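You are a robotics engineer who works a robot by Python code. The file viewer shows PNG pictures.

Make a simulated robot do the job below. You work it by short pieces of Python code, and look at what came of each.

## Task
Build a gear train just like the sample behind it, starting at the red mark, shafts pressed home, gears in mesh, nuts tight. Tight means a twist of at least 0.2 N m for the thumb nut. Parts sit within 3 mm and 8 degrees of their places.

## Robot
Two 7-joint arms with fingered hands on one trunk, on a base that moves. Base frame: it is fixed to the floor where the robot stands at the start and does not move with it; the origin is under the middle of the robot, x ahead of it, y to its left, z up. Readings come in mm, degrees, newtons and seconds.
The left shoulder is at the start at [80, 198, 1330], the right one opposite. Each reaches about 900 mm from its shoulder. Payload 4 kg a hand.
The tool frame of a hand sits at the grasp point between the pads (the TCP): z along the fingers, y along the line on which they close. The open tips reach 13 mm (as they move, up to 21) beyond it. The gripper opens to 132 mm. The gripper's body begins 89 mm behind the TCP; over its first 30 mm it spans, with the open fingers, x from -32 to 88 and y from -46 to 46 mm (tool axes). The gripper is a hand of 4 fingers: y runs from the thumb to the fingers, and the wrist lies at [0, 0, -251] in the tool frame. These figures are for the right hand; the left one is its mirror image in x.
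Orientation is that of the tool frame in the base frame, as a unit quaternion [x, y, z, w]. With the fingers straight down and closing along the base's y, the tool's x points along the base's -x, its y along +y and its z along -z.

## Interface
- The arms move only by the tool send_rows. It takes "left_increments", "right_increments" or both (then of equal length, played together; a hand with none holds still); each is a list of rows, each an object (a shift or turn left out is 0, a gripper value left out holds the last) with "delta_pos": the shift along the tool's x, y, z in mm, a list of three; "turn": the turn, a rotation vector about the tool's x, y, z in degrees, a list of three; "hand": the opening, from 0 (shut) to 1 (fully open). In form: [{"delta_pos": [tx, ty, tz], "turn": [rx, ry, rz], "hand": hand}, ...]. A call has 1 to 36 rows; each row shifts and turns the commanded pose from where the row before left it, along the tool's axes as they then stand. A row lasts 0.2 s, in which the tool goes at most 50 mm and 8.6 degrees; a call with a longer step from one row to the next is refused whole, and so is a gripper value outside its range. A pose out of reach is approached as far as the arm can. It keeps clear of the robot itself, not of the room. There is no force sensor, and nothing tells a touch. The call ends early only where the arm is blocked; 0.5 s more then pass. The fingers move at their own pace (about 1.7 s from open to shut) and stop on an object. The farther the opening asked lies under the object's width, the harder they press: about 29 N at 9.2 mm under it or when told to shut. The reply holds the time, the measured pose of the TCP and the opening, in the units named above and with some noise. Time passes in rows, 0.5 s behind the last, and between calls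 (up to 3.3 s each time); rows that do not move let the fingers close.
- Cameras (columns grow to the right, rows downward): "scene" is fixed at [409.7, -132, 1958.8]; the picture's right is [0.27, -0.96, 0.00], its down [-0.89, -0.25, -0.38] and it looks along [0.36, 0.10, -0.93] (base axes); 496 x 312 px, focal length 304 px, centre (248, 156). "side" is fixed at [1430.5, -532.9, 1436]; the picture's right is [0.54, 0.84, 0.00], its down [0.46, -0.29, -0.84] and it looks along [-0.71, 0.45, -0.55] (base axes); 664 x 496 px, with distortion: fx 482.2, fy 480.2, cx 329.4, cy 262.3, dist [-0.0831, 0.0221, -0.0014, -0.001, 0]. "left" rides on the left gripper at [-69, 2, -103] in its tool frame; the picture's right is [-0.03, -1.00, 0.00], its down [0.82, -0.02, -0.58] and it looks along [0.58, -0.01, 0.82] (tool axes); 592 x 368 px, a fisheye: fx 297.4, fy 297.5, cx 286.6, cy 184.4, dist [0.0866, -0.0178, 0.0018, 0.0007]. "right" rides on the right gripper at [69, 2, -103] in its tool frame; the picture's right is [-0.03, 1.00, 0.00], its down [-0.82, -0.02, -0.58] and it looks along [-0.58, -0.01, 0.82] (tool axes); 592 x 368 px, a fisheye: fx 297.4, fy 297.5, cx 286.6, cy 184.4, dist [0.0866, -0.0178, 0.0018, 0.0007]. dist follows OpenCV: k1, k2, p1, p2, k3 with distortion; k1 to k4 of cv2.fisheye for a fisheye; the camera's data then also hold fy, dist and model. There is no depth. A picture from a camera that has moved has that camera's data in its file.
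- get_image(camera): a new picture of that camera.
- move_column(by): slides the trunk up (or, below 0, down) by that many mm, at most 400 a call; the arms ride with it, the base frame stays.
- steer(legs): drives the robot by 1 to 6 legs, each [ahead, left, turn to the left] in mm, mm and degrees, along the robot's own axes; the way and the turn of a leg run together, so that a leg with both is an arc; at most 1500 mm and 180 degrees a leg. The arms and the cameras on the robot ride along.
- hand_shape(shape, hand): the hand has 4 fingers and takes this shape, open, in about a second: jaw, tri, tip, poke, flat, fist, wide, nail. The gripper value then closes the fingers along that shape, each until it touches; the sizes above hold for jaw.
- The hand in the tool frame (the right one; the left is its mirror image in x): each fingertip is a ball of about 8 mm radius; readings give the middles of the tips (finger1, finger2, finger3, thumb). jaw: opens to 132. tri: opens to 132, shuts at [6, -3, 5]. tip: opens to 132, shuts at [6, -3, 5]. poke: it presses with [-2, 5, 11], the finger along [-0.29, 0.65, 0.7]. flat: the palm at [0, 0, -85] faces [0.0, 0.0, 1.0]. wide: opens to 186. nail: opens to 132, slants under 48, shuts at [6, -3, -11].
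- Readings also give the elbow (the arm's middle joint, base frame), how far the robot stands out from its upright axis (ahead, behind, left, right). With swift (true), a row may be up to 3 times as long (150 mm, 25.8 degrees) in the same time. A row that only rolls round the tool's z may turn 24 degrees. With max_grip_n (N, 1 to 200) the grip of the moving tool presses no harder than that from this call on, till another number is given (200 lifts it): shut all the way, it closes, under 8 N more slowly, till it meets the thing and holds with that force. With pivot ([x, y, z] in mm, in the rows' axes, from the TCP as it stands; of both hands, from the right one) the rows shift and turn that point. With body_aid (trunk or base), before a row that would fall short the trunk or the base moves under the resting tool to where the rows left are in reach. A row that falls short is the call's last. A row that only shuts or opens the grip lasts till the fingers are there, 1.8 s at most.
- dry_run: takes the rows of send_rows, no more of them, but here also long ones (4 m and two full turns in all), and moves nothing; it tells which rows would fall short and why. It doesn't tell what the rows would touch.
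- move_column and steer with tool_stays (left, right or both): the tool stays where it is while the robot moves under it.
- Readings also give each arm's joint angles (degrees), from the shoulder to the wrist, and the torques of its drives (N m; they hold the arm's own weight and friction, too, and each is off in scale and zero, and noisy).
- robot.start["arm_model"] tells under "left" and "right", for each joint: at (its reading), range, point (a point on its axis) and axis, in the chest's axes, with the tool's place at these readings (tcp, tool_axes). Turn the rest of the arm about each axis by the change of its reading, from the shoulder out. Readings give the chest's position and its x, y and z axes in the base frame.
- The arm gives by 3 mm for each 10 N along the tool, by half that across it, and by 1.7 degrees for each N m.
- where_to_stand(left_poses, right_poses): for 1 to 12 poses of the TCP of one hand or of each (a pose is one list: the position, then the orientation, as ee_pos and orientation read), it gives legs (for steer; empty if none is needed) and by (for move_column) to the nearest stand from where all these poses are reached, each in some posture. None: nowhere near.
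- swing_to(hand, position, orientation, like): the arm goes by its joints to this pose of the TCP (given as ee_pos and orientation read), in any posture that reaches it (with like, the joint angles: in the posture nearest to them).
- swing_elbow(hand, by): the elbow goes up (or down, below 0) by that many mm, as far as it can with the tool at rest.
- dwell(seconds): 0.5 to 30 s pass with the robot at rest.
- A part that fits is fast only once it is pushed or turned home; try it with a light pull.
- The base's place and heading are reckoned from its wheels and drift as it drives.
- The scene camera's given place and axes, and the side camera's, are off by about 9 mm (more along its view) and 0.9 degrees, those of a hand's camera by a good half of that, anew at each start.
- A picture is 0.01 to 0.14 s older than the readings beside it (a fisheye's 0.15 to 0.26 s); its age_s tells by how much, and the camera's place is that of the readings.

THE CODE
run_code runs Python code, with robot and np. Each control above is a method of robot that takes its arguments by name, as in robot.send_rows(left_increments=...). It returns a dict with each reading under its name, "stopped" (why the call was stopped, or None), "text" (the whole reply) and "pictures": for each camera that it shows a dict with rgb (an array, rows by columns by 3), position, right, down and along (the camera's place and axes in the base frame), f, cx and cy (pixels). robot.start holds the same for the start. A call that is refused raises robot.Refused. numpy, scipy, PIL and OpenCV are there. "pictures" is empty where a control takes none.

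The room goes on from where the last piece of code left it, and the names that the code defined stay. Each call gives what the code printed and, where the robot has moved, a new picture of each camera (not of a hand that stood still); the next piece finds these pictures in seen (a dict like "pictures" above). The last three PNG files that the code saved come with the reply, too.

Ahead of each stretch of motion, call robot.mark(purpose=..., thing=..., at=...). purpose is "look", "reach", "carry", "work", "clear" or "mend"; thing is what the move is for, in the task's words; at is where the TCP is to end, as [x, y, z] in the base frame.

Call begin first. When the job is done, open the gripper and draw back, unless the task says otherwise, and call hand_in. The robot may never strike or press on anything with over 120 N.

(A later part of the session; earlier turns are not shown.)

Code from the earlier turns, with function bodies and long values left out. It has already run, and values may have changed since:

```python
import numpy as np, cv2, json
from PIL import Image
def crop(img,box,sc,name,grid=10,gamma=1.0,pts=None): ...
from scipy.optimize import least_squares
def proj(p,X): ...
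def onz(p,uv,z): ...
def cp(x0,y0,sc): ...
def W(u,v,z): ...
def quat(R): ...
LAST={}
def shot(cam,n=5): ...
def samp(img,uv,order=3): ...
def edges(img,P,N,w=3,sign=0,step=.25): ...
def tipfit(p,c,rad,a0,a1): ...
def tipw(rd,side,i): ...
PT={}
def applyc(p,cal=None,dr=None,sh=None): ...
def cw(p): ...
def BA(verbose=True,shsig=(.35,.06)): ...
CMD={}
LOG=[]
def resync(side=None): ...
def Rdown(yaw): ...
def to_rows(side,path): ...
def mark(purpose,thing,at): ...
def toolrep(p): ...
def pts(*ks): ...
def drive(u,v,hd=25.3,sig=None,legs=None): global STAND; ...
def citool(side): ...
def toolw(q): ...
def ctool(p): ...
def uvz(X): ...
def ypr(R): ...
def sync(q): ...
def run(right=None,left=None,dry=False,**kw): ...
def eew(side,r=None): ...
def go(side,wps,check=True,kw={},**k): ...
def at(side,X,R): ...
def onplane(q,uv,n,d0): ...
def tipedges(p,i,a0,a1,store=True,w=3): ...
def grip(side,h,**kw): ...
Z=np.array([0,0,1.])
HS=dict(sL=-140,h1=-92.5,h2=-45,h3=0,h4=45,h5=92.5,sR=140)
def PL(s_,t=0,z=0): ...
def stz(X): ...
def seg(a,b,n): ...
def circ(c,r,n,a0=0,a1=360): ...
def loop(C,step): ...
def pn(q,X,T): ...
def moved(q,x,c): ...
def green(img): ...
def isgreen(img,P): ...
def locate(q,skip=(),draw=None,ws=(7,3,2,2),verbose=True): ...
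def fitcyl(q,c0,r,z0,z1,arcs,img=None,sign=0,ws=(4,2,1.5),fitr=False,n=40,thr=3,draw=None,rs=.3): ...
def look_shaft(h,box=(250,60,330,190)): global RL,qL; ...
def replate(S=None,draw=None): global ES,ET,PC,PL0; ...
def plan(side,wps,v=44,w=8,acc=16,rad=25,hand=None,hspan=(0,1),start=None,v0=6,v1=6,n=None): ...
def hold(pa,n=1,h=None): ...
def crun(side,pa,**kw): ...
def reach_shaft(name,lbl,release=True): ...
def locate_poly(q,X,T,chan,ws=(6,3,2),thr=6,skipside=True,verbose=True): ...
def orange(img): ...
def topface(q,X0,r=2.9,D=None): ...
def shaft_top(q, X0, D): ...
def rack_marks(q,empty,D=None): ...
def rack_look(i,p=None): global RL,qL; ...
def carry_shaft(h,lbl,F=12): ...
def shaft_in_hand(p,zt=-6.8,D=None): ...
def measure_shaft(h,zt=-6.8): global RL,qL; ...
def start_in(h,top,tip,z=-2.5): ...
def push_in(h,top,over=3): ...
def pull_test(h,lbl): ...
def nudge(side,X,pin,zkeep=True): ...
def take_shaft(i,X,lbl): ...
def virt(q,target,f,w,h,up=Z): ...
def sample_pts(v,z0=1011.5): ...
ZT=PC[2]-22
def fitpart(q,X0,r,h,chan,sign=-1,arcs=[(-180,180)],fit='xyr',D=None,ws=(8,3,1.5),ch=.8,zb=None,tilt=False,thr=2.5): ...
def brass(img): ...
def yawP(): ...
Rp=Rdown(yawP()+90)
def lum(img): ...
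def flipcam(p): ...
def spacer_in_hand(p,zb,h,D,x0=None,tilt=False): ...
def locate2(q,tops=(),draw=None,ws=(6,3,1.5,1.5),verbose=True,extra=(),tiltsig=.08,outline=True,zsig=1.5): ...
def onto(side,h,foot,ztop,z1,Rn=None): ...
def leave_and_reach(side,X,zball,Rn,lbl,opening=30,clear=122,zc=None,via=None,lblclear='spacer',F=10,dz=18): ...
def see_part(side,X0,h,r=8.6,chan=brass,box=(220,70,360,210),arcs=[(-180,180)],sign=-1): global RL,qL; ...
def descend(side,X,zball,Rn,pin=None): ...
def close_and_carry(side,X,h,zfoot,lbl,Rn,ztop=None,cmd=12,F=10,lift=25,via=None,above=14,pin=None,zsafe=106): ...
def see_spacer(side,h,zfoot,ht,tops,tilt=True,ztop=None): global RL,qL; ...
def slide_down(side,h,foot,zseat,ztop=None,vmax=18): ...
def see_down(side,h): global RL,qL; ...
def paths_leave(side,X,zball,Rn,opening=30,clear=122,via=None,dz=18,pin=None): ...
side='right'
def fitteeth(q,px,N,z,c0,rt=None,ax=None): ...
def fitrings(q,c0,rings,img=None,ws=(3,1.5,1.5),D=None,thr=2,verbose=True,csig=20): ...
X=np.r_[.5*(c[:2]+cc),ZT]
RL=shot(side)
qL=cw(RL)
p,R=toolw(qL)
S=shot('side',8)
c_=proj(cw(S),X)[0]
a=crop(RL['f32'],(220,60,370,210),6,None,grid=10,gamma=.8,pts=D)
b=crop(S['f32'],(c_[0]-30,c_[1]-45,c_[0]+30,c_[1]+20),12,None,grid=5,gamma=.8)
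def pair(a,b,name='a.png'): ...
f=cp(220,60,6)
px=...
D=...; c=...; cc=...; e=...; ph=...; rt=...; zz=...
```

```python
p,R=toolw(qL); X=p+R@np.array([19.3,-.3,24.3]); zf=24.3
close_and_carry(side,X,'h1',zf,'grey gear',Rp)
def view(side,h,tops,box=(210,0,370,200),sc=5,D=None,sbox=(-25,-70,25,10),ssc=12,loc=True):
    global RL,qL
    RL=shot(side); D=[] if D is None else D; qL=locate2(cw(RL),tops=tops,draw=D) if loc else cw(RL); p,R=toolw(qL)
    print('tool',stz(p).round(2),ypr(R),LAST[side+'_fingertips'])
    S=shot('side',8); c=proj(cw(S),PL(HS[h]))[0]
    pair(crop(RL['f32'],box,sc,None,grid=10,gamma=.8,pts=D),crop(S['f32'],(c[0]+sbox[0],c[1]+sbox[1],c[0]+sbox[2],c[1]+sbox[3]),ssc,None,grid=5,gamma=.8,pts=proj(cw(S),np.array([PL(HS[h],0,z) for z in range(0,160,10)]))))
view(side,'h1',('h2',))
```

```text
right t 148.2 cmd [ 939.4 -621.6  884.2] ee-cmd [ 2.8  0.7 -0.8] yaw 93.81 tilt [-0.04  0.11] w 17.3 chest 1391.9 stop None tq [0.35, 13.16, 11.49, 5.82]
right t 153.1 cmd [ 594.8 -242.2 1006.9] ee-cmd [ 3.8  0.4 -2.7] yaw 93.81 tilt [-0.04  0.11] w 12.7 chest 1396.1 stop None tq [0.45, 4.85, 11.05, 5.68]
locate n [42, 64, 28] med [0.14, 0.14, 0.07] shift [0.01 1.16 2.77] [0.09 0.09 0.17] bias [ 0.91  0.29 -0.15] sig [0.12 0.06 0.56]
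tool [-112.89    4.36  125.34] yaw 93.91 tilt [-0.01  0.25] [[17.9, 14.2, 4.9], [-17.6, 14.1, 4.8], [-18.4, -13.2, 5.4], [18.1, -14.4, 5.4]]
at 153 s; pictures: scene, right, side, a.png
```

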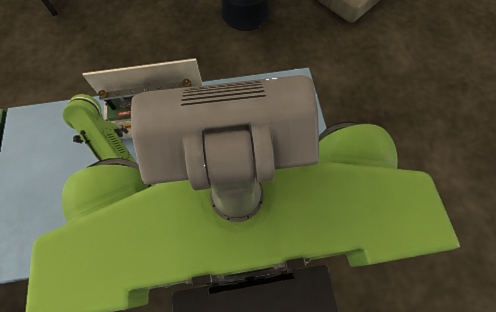

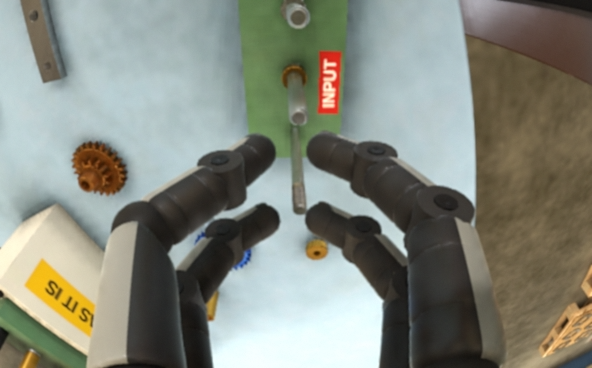

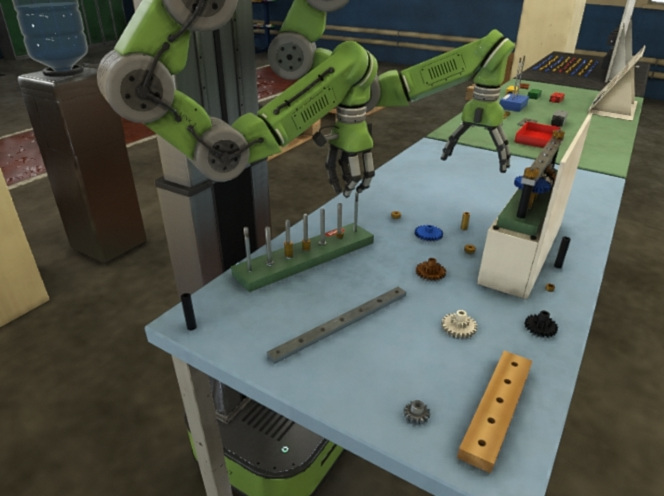

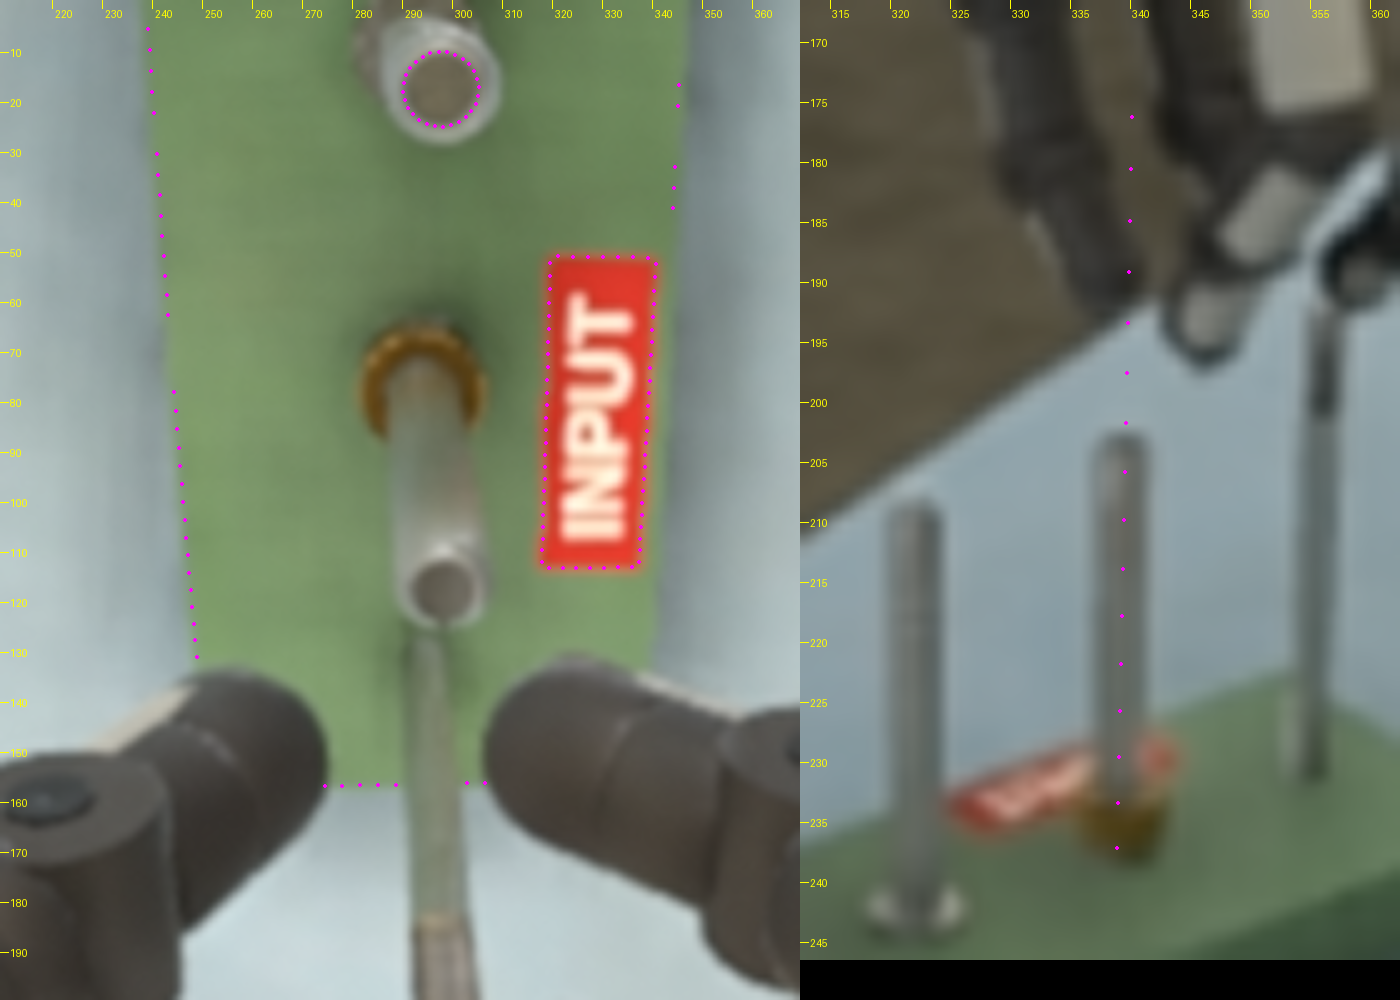

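```python
for k,c_,r in LOG[-8:]: print(r['t'],r[k+'_width'],r[k+'_fingertips'],r[k+'_joint torques'])
r=LOG[-2][2]; print(r['pictures'].keys())
if 'right' in r['pictures']:
    crop(r['pictures']['right']['rgb'].astype(np.float32),(220,60,370,240),5,'a.png',grid=10,gamma=.8)
S=shot('side',8); crop(S['f32'],(380,380,450,445),12,'b.png',grid=5,gamma=.8)
```

```text
134.1 13.3 [[18.3, 14.0, 5.6], [-18.5, 7.3, 1.7], [-18.3, -5.7, 2.2], [19.3, -14.1, 5.7]] [0.65, 8.36, 10.83, 6.65, -0.06, 0.08, -0.04]
136.8 12.9 [[18.8, 15.2, 6.0], [-17.9, 12.0, 3.9], [-17.6, -11.6, 3.9], [18.5, -14.1, 5.2]] [1.06, -1.75, 7.76, 5.61, -0.14, 0.16, -0.04]
138.3 12.6 [[17.6, 14.4, 4.7], [-17.8, 10.4, 3.0], [-18.1, -10.0, 3.2], [18.5, -14.1, 5.2]] [0.52, -1.43, 7.28, 6.0, -0.09, 0.1, -0.05]
140.8 12.6 [[17.6, 15.0, 5.9], [-17.8, 13.7, 4.8], [-17.7, -12.8, 5.4], [17.9, -14.7, 5.0]] [0.55, -1.4, 5.85, 6.72, -0.05, 0.04, -0.01]
146.1 29.7 [[17.3, 22.9, 5.0], [-17.6, 21.8, 4.8], [-17.7, -22.8, 4.1], [18.6, -23.1, 5.9]] [0.41, 14.03, 12.82, 6.38, -0.12, 0.06, -0.01]
147.1 29.7 [[17.3, 22.9, 5.0], [-17.6, 21.8, 4.8], [-17.7, -22.8, 4.1], [18.6, -23.1, 5.9]] [0.27, 13.76, 12.6, 6.49, -0.04, 0.03, 0.0]
148.2 17.3 [[18.0, 19.6, 6.6], [-18.1, 7.2, 1.3], [-17.4, -5.3, 0.5], [17.8, -17.7, 5.7]] [0.35, 13.16, 11.49, 5.82, 0.09, 0.17, 0.01]
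153.1 12.7 [[17.9, 14.2, 4.9], [-17.6, 14.1, 4.8], [-18.4, -13.2, 5.4], [18.1, -14.4, 5.4]] [0.45, 4.85, 11.05, 5.68, -0.07, 0.13, -0.07]
dict_keys([])
at 153 s; pictures: b.png
```

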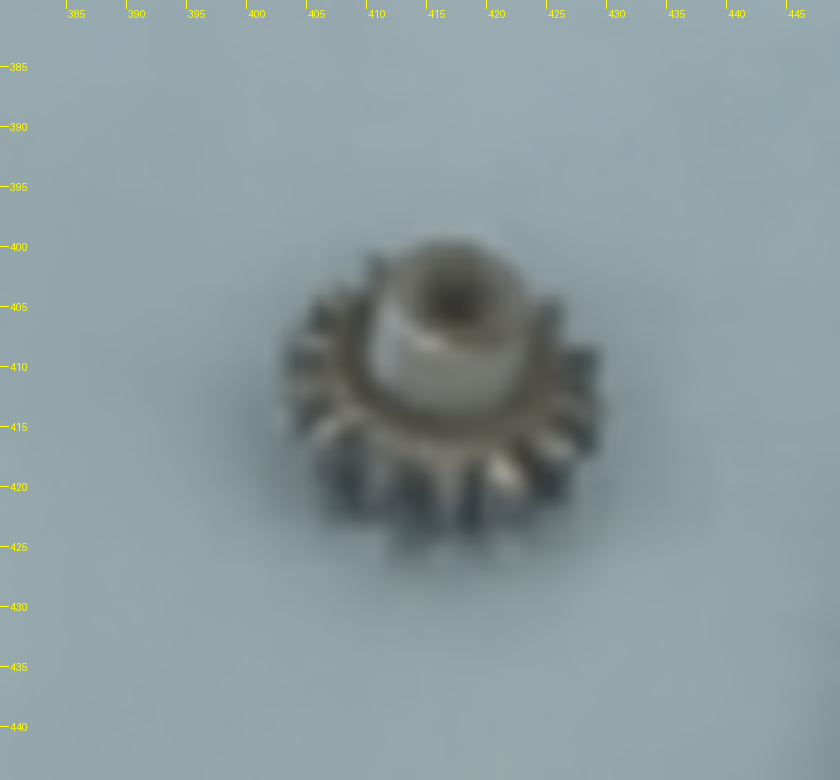

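```python
Sw=cw(S); d=onz(Sw,np.array([[416.8,403.8]]),ZT+22)-onz(Sw,np.array([[412.5,413.3]]),ZT+22); print(uvz(d))
PT['grey']=W(934,-640,ZT+22)+d; print(uvz(PT['grey']))
p,R=CMD[side]; hv=at(side,np.r_[PT['grey'][:2],ZT+20+13],Rp)
mark('mend','grey gear',hv-13*Z)
d=hv-p; d[2]=0; d/=np.linalg.norm(d)
crun(side,hold(plan(side,[(p+d*120,Rp),(hv-d*15+30*Z,Rp),(hv,Rp)],rad=25,hand=26/132,hspan=(0,.5))))
RL=shot(side); qL=cw(RL); p,R=toolw(qL); print(uvz(p),uvz(eew(side)[0]))
crop(RL['f32'],(220,60,370,210),6,'a.png',grid=10,gamma=.8)
```

```text
[-1.7 19.5  0. ]
[ 932.3 -620.5  881.9]
right t 156.8 cmd [ 939.3 -602.9  897.9] ee-cmd [ 3.5  0.7 -2.1] yaw 93.73 tilt [-0.15  0.06] w 26.4 chest 1401.0 stop None tq [0.3, 13.67, 12.92, 6.38]
[ 941.4 -602.8  896.3] [ 942.9 -602.2  895.8]
at 157 s; pictures: scene, right, side, a.png
```

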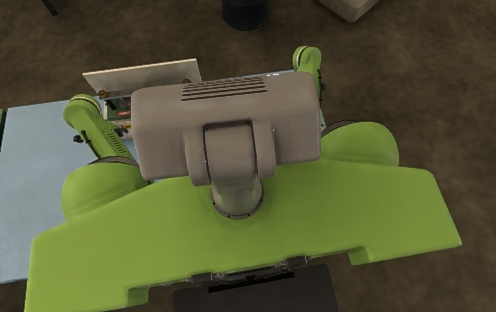

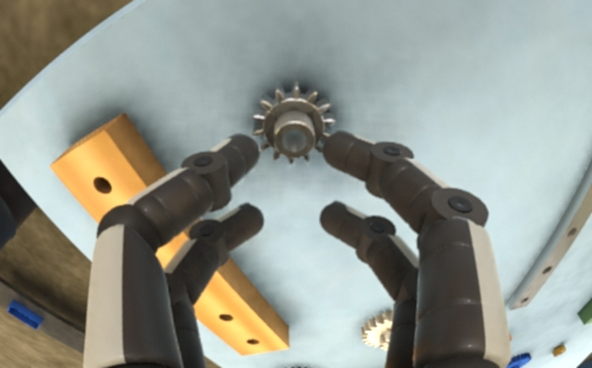

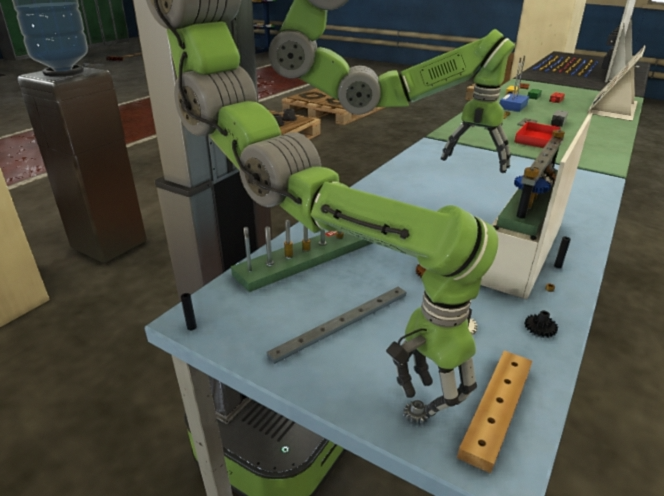

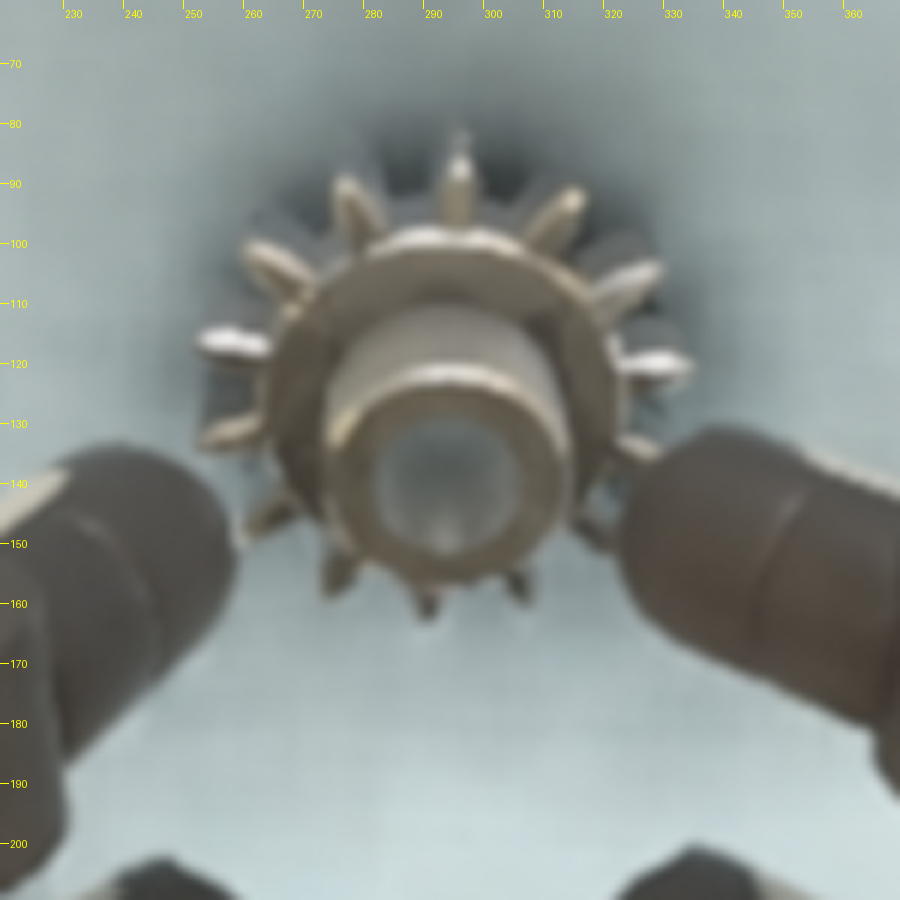

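```python
f=cp(220,60,6)
px=[f(*p) for p in [(461,158),(579,193),(661,267),(690,366),(529,603),(427,621),(326,597),(240,540),(200,443),(199,337),(246,246),(341,177)]]
for dz in (-2,0,2):
    c,ph,rt,e=fitteeth(qL,px,14,ZT+10+dz,None); D=[]
    cc,rr,zz=fitrings(qL,c,[(13.6,1,ZT+10+dz,.05,[(-100,-50),(50,100)],0),(5.3,.5,ZT+22.3+dz,3,[(-170,-30),(30,170)],0),(9,.5,ZT+10+dz,.05,[(-50,50)],0)],D=D,ws=(2,1.5,1.5))
    print(dz,uvz(c),round(ph,1),round(rt,2),round(e,2),'tool',(R.T@(c-p)).round(2),(R.T@(np.r_[cc,c[2]]-p)).round(2),zz-c[2])
crop(RL['f32'],(220,60,370,210),6,'a.png',grid=10,gamma=.8,pts=D)
```

```text
rings r [12.28  5.39  6.58] z [867.88 889.89 867.88] n [20, 54, 20] med [0.35, 0.87, 0.8]
-2 [ 935.1 -623.2  867.9] -1.4 19.65 2.22 tool [21.19 -1.67 28.47] [25.29 -1.42 28.48] [-5.49404875e-04  2.20057748e+01  2.17644449e-04]
rings r [12.28  5.26  7.2 ] z [869.88 890.48 869.88] n [20, 53, 20] med [0.24, 0.57, 0.98]
0 [ 934.8 -624.   869.9] -1.4 19.35 2.19 tool [22.04 -1.65 26.47] [25.18 -1.58 26.48] [ 2.04369094e-04  2.05979915e+01 -6.41813566e-04]
rings r [12.2   5.2   7.04] z [871.88 892.77 871.88] n [20, 53, 20] med [0.77, 0.71, 0.61]
2 [ 934.5 -624.8  871.9] -1.4 19.05 2.15 tool [22.89 -1.64 24.48] [25.99 -1.66 24.49] [ 7.86096377e-04  2.08893380e+01 -1.23221271e-03]
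at 157 s; pictures: a.png
```

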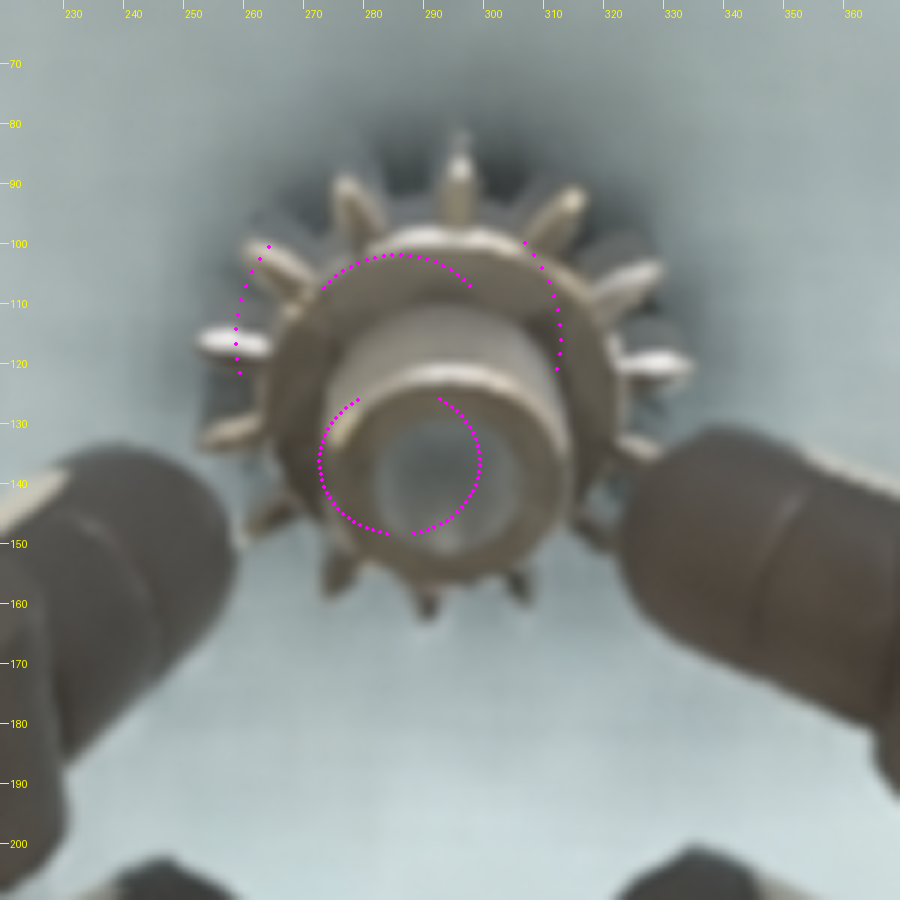

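```python
def c0fit(X):
    A=np.c_[2*X[:,:2]-2*X[:,:2].mean(0),np.ones(len(X))]; Y=X[:,:2]-X[:,:2].mean(0); s=np.linalg.lstsq(A,(Y**2).sum(1),rcond=None)[0]; return s[:2]+X[:,:2].mean(0)
for dz in (-2,0,2):
    c,ph,rt,e=fitteeth(qL,px,14,ZT+10+dz,c0fit(onz(qL,np.array(px),ZT+10+dz))); D=[]
    cc,rr,zz=fitrings(qL,c,[(13.6,1,ZT+10+dz,.05,[(-100,-50),(50,100)],0),(5.3,.5,ZT+22.3+dz,3,[(-170,-30),(30,170)],0),(9,.5,ZT+10+dz,.05,[(-50,50)],0)],D=D,ws=(2,1.5,1.5))
    print(dz,uvz(c),round(ph,1),round(rt,2),round(e,2),'tool',(R.T@(c-p)).round(2),(R.T@(np.r_[cc,c[2]]-p)).round(2),zz-c[2])
crop(RL['f32'],(220,60,370,210),6,'a.png',grid=10,gamma=.8,pts=D)
```

```text
rings r [13.87  5.42  8.77] z [867.88 881.3  867.88] n [20, 56, 20] med [0.12, 0.14, 0.23]
-2 [ 932.7 -620.1  867.9] 11.9 19.91 0.21 tool [19.24  1.72 28.47] [18.59  1.67 28.47] [-1.39941398e-03  1.34153726e+01  1.14366261e-03]
rings r [13.66  5.34  8.64] z [869.88 883.08 869.88] n [20, 56, 20] med [0.12, 0.14, 0.23]
0 [ 932.4 -621.   869.9] 11.9 19.6 0.2 tool [20.12  1.68 26.47] [19.48  1.63 26.47] [-1.62147744e-03  1.31959423e+01  1.28950337e-03]
rings r [13.45  5.25  8.5 ] z [871.88 884.88 871.88] n [20, 56, 20] med [0.13, 0.14, 0.24]
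2 [ 932.1 -621.8  871.9] 11.9 19.3 0.2 tool [21.    1.65 24.48] [20.37  1.6  24.48] [-1.72963109e-03  1.29992452e+01  1.33799363e-03]
at 157 s; pictures: a.png
```

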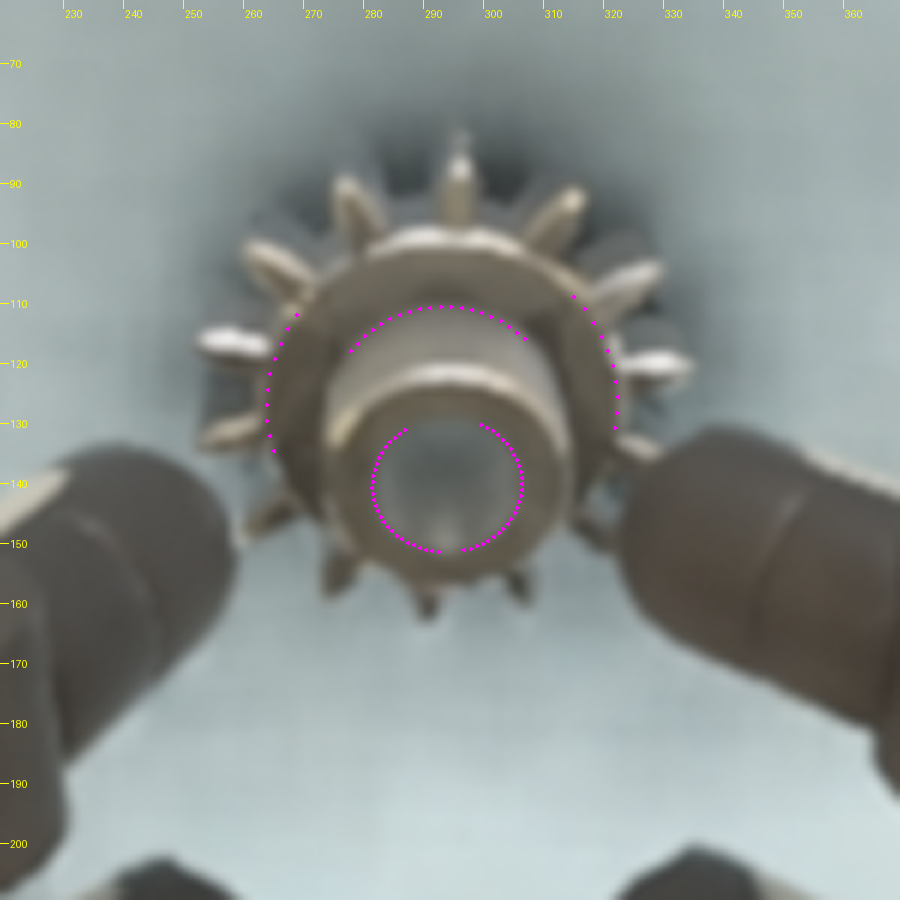

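```python
pc,Rc=CMD[side]; tg=pc+Rc@np.array([.9,1.6,10.8])
run(**{side:hold(plan(side,[(tg,Rc)],v=7,v1=3))})
GR=dict(grey=dict(root=13.61,bore=5.28))
def gearfit(q,c0,rings,zs=(-2,0,2),ws=(3,1.5,1.5),name='a.png',box=(220,60,370,210),sc=6):
    p,R=toolw(q)
    for dz in zs:
        D=[]; cc,rr,zz=fitrings(q,c0+0,[(g[0],g[1],g[2]+dz)+tuple(g[3:]) for g in rings],D=D,ws=ws)
        print('   dz',dz,'tool',(R.T@(np.r_[cc,zz[0]]-p)).round(2),'heights',(zz-zz[0]).round(1))
        if dz==0: crop(q['f32'],box,sc,name,grid=10,gamma=.8,pts=D); out=np.r_[cc,zz[0]]
    return out
RL=shot(side); qL=cw(RL); p,R=toolw(qL); c0=p+R@np.array([19,0,14.7]); print(uvz(p),uvz(c0))
c=gearfit(qL,c0,[(13.6,1,c0[2],.05,[(-100,-50),(50,100)],0),(5.3,.5,c0[2]+12.7,3,[(-170,-30),(30,170)],0),(9,.5,c0[2],.05,[(-50,50)],0)])
```

```text
right t 157.6 cmd [ 937.5 -603.1  887.1] ee-cmd [ 4.   1.4 -1.4] yaw 93.73 tilt [-0.15  0.06] w 26.4 chest 1393.4 stop None tq [0.42, 14.55, 12.42, 6.07]
[ 941.2 -603.1  886.1] [ 934.2 -620.7  871.4]
rings r [13.69  5.35  8.85] z [869.43 881.93 869.44] n [20, 56, 20] med [0.35, 0.14, 0.18]
   dz -2 tool [20.54 -0.59 16.7 ] heights [ 0.  12.5  0. ]
rings r [13.72  5.4   8.81] z [871.44 889.91 871.43] n [20, 50, 20] med [0.69, 0.99, 0.16]
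   dz 0 tool [21.32 -0.34 14.7 ] heights [ 0.  18.5 -0. ]
rings r [13.99  5.71  8.88] z [873.44 882.37 873.43] n [20, 52, 20] med [0.37, 0.93, 0.51]
   dz 2 tool [17.05  0.24 12.7 ] heights [ 0.   8.9 -0. ]
at 158 s; pictures: scene, right, side, a.png
```

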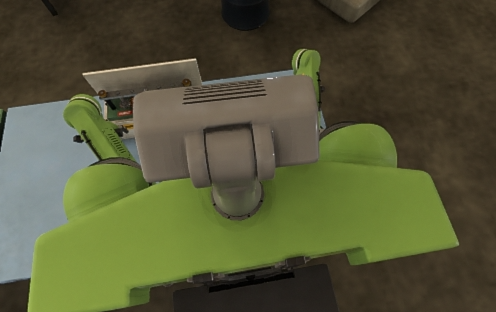

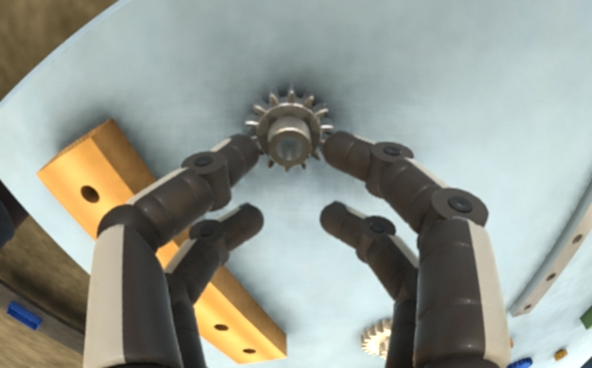

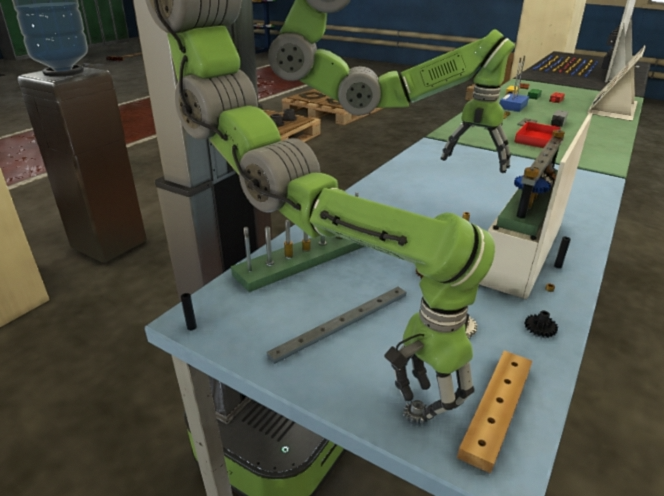

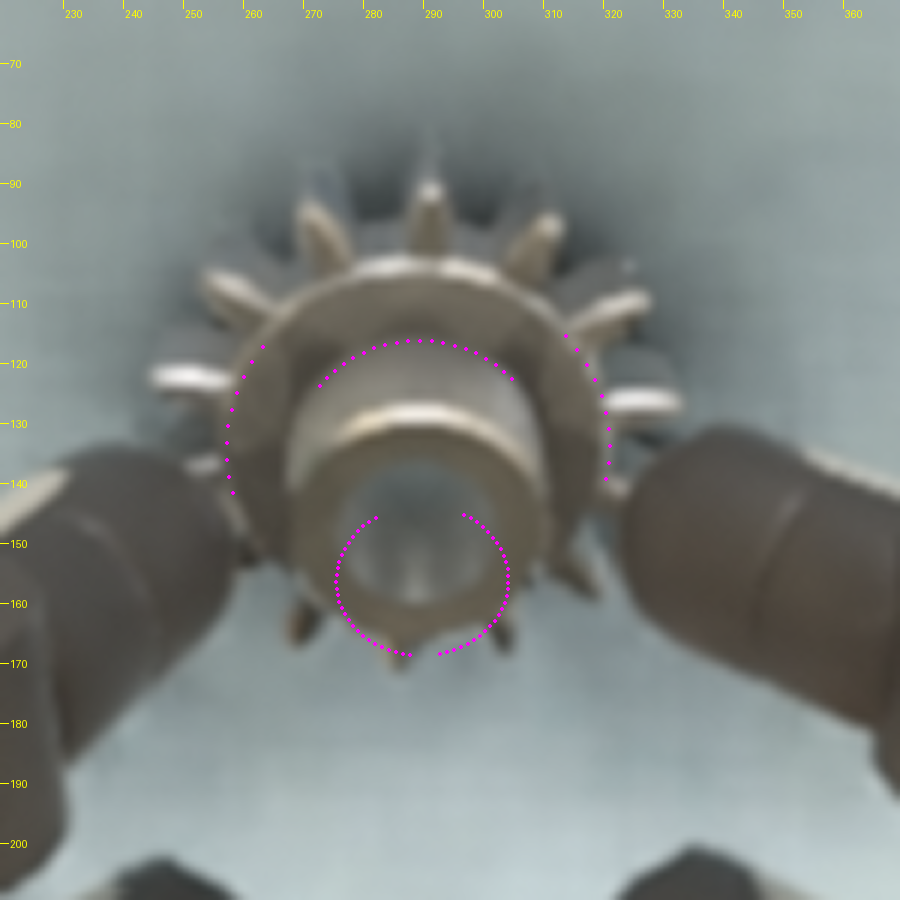

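```python
pc,Rc=CMD[side]; pc=pc+Rc@np.array([1.8,-.3,1.1])
run(**{side:[(pc,Rc,None),(pc,Rc,None),(pc,Rc,11/132),(pc,Rc,None)]},max_grip_n=10); print(LAST[side+'_fingertips'])
RL=shot(side); qL=cw(RL); p,R=toolw(qL); c0=p+R@np.array([19,0,14.7]); print(uvz(p),uvz(c0))
c=gearfit(qL,c0,[(13.6,1,c0[2],.05,[(-70,-30),(30,70)],0),(5.3,.5,c0[2]+12.5,1,[(-170,-30),(30,170)],0),(9,.5,c0[2],.05,[(-50,50)],0)],zs=(0,))
```

```text
right t 159.0 cmd [ 937.1 -604.9  886. ] ee-cmd [ 4.1  0.5 -2.8] yaw 93.73 tilt [-0.15  0.06] w 17.3 chest 1393.4 stop None tq [0.69, 14.55, 12.32, 6.07]
[[18.0, 17.9, 5.7], [-17.9, 6.4, 1.4], [-18.4, -6.9, 0.8], [17.8, -16.0, 5.4]]
[ 939.8 -603.9  884.8] [ 932.7 -621.6  870.1]
rings r [13.49  6.28  8.95] z [870.14 883.47 870.15] n [16, 56, 19] med [0.82, 0.82, 0.92]
   dz 0 tool [18.63  0.12 14.7 ] heights [ 0.  13.3  0. ]
at 159 s; pictures: scene, right, side, a.png
```

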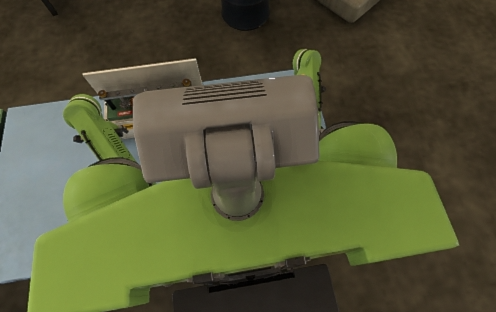

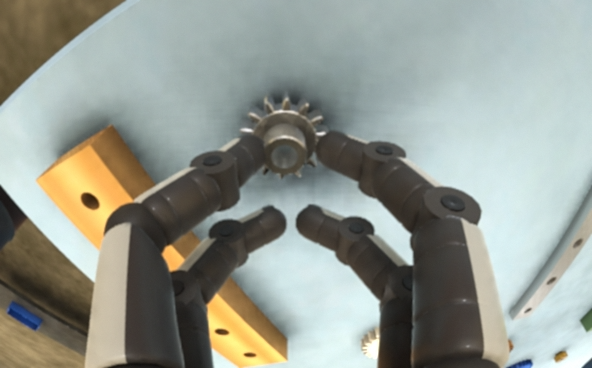

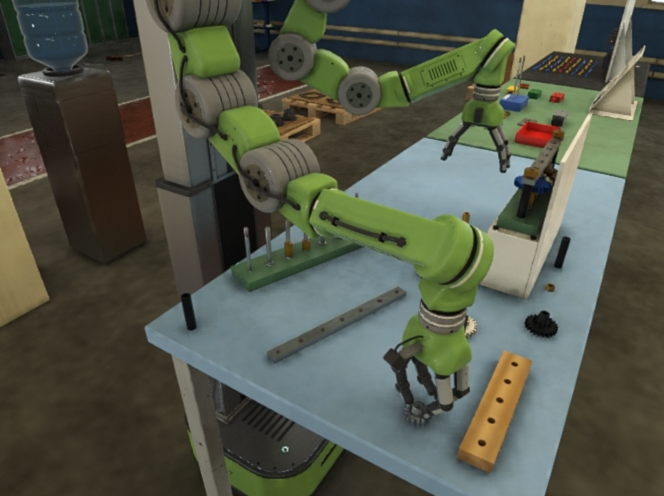

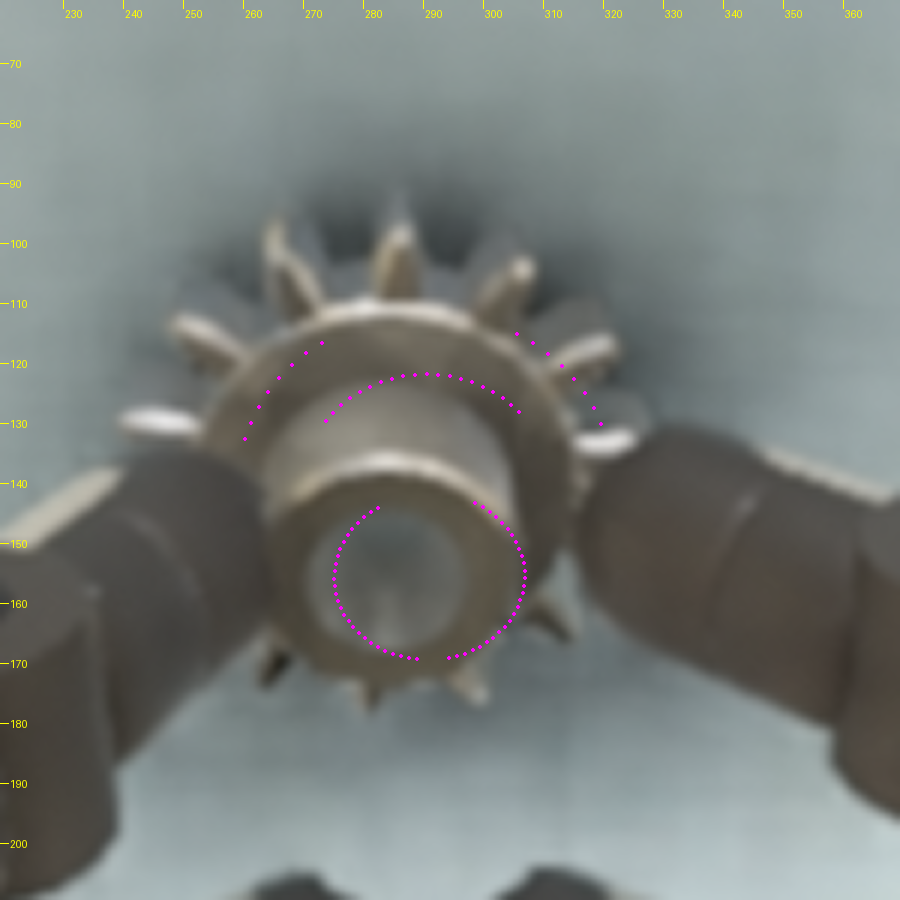

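```python
pc,Rc=CMD[side]; pc=pc+1.3*Z
run(**{side:[(pc,Rc,None),(pc,Rc,None),(pc,Rc,None)]}); print(LAST[side+'_fingertips'])
RL=shot(side); qL=cw(RL); p,R=toolw(qL)
crop(RL['f32'],(220,60,370,210),6,'a.png',grid=10,gamma=.8)
```

```text
right t 159.7 cmd [ 937.1 -604.9  887.3] ee-cmd [ 4.2  0.6 -3.9] yaw 93.73 tilt [-0.15  0.06] w 17.2 chest 1393.4 stop None tq [0.58, 14.13, 12.74, 6.52]
[[18.0, 17.9, 5.7], [-17.9, 6.4, 1.4], [-18.4, -6.9, 0.8], [17.8, -16.0, 5.4]]
at 160 s; pictures: scene, side, a.png
```

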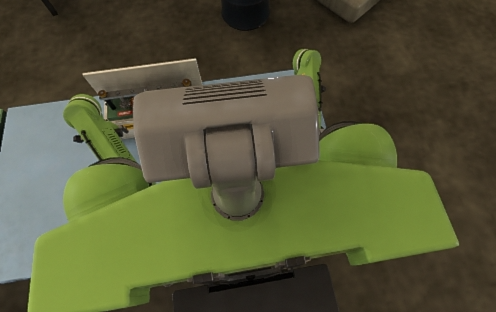

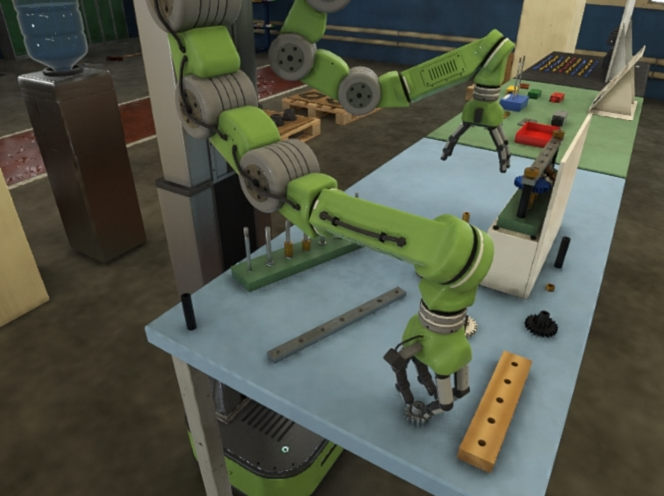

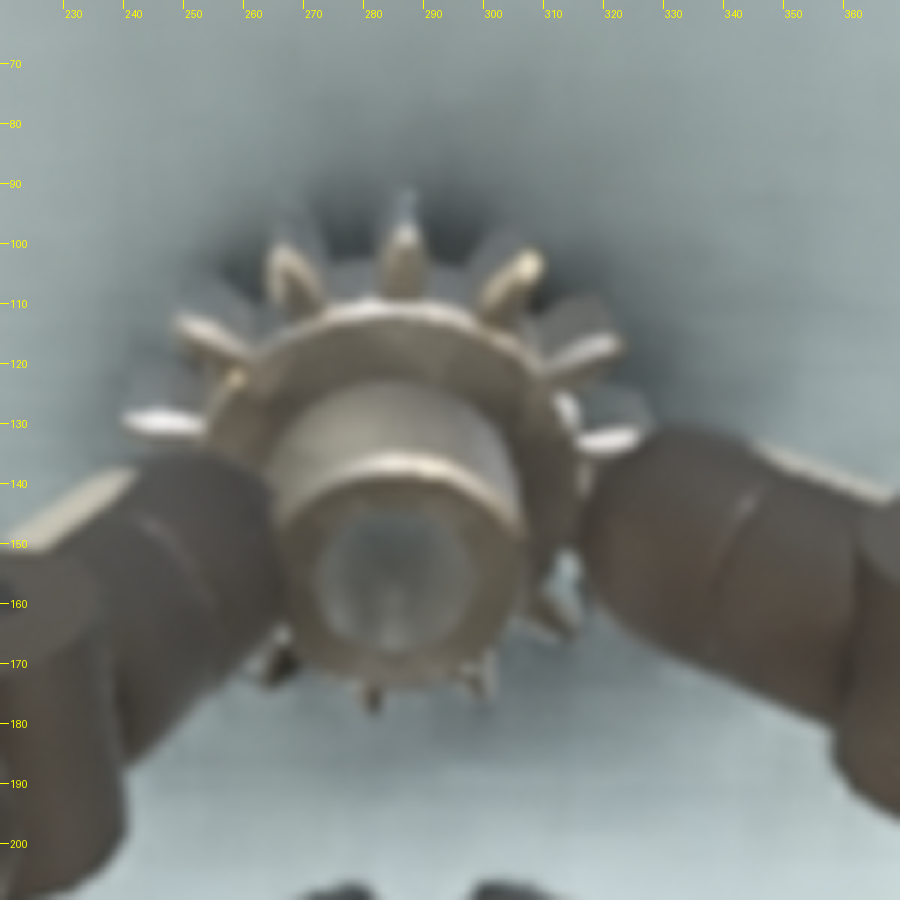

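```python
pc,Rc=CMD[side]; p2=pc+Rc@np.array([0,-1.8,-1.2])
run(**{side:[(pc,Rc,24/132),(p2,Rc,None),(p2,Rc,None)]}); print(LAST[side+'_fingertips'])
RL=shot(side); qL=cw(RL); p,R=toolw(qL); print(uvz(p))
crop(RL['f32'],(220,60,370,210),6,'a.png',grid=10,gamma=.8)
```

```text
right t 161.3 cmd [ 938.8 -605.6  888.5] ee-cmd [ 2.6  0.3 -1. ] yaw 93.73 tilt [-0.15  0.06] w 25.0 chest 1393.4 stop None tq [0.75, 14.19, 12.69, 6.55]
[[17.5, 20.4, 4.5], [-17.9, 19.9, 4.9], [-17.4, -19.4, 5.2], [17.5, -20.2, 5.0]]
[ 941.4 -604.2  886.2]
at 161 s; pictures: scene, right, side, a.png
```

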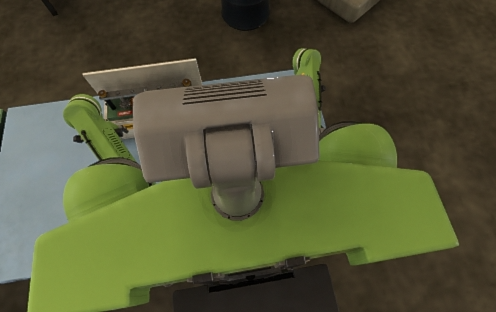

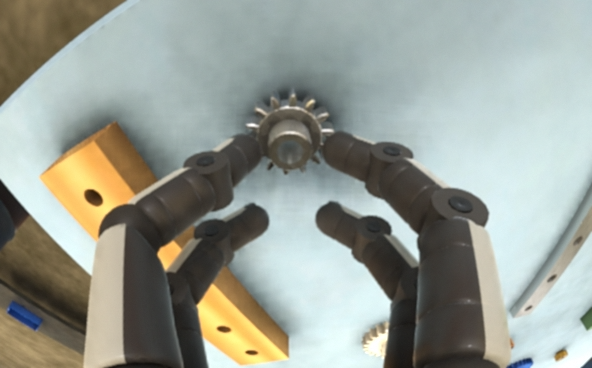

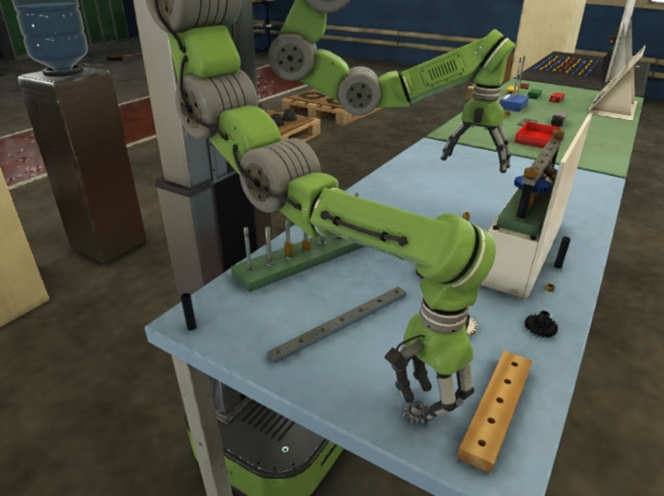

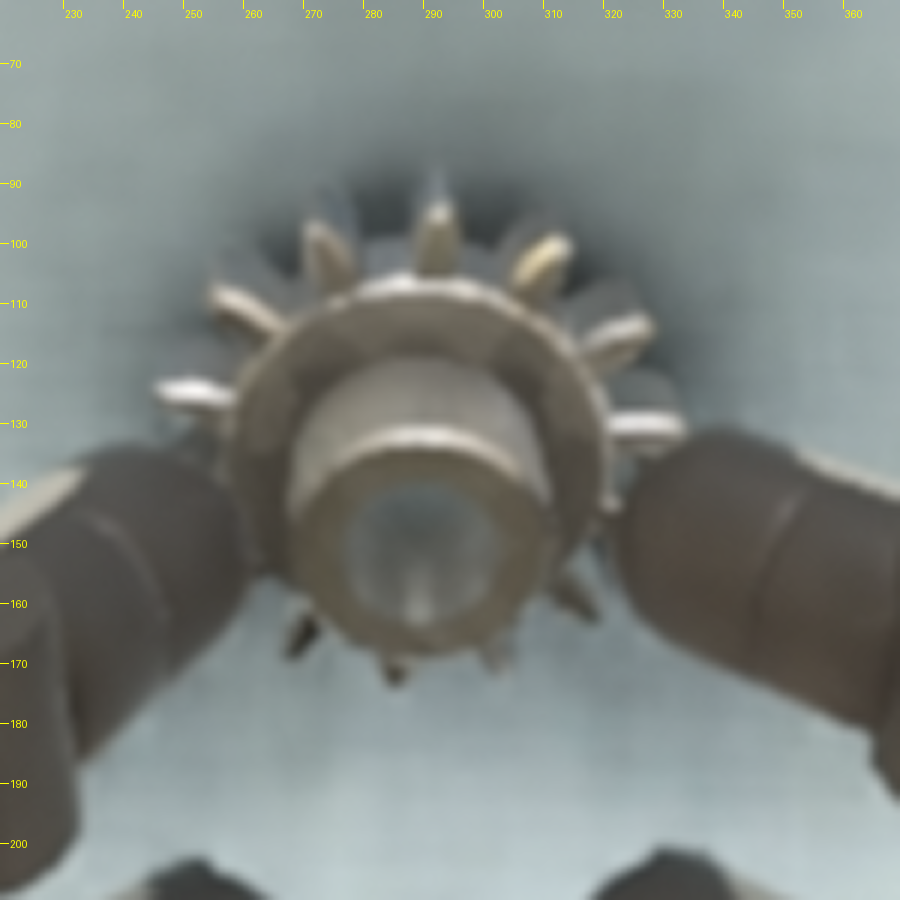

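```python
c0=p+R@np.array([19.3,-.3,16.3])
c=gearfit(qL,c0,[(13.6,1,c0[2],.05,[(-80,-30),(30,80)],0),(5.3,.5,c0[2]+12.5,1,[(-170,-30),(30,170)],0),(9,.5,c0[2],.05,[(-50,50)],0)],zs=(0,),name=None)
pc,Rc=CMD[side]
run(**{side:[(pc,Rc,11/132),(pc,Rc,None)]},max_grip_n=10); print(LAST[side+'_fingertips'])
RL=shot(side); qL=cw(RL); p,R=toolw(qL); print(uvz(p))
crop(RL['f32'],(220,60,370,210),6,'a.png',grid=10,gamma=.8)
```

```text
rings r [13.73  5.31  8.89] z [869.92 882.56 869.93] n [20, 56, 20] med [0.21, 0.18, 0.14]
   dz 0 tool [19.23 -0.4  16.3 ] heights [ 0.  12.6  0. ]
right t 162.5 cmd [ 938.8 -605.6  888.5] ee-cmd [ 2.6  0.3 -1.1] yaw 93.73 tilt [-0.15  0.06] w 14.1 chest 1393.4 stop None tq [0.92, 14.47, 12.97, 6.54]
[[18.1, 12.7, 4.0], [-17.4, 5.8, 0.6], [-18.0, -5.8, 2.3], [18.0, -14.1, 5.2]]
[ 941.4 -604.1  886.1]
at 163 s; pictures: scene, right, side, a.png
```

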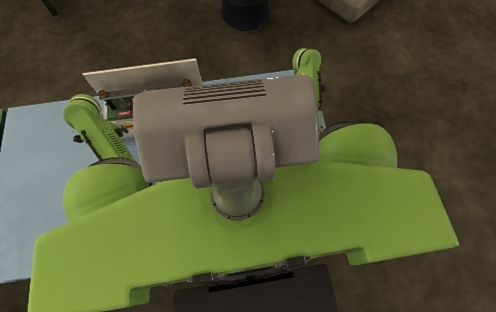

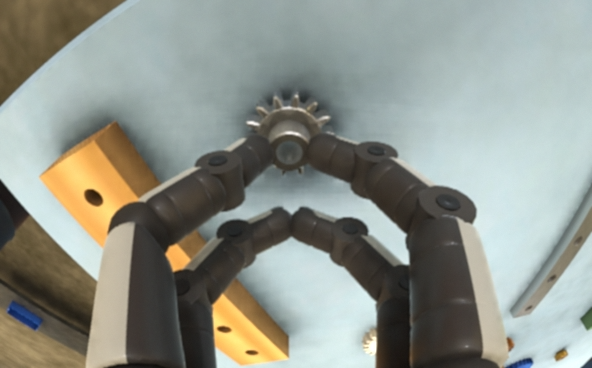

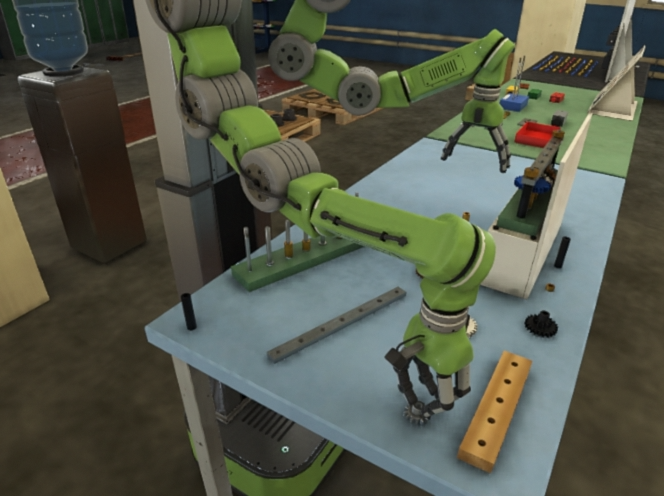

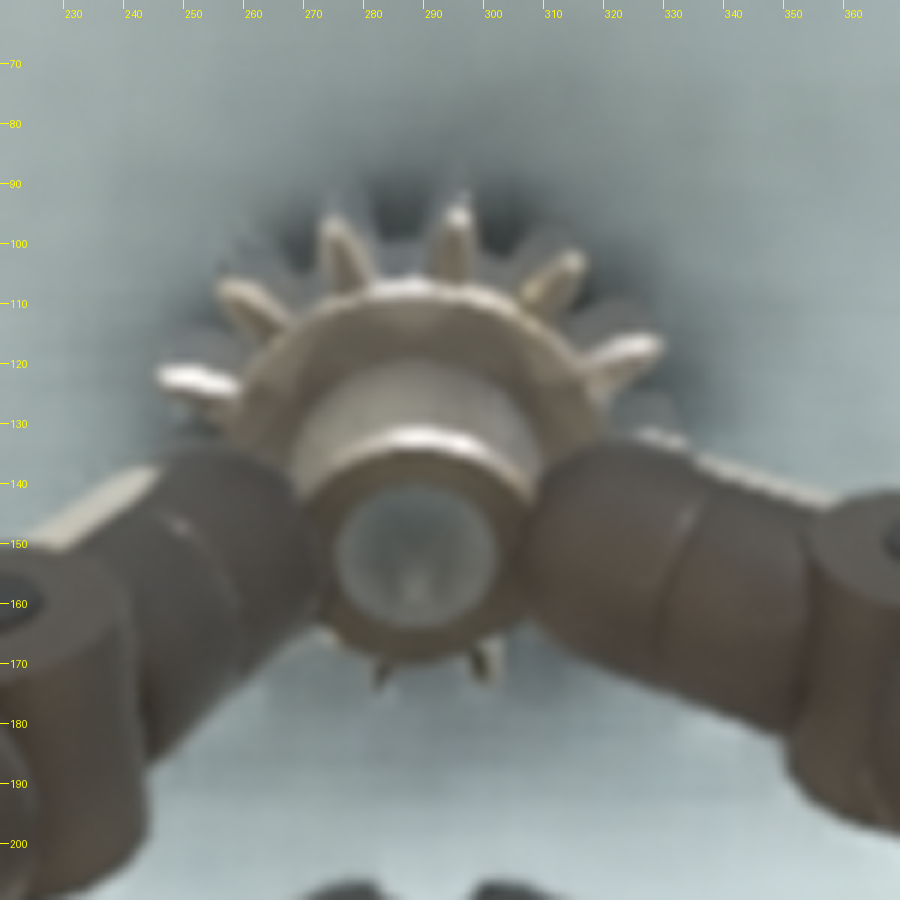

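```python
pc,Rc=CMD[side]; p2=pc-1.6*Z
run(**{side:[(pc,Rc,21/132),(p2,Rc,None),(p2,Rc,None),(p2,Rc,12/132),(p2,Rc,None)]},max_grip_n=8); print(LAST[side+'_fingertips'])
RL=shot(side); qL=cw(RL); p,R=toolw(qL); print(uvz(p))
crop(RL['f32'],(220,60,370,210),6,'a.png',grid=10,gamma=.8)
```

```text
right t 165.1 cmd [ 938.8 -605.6  886.9] ee-cmd [ 3.9  1.  -2.1] yaw 93.73 tilt [-0.15  0.06] w 12.8 chest 1393.4 stop None tq [0.57, 14.69, 12.79, 6.24]
[[18.3, 13.6, 4.9], [-17.2, 6.5, 1.5], [-18.0, -5.8, 2.3], [18.0, -14.1, 5.2]]
[ 941.2 -604.4  886.4]
at 165 s; pictures: scene, side, a.png
```

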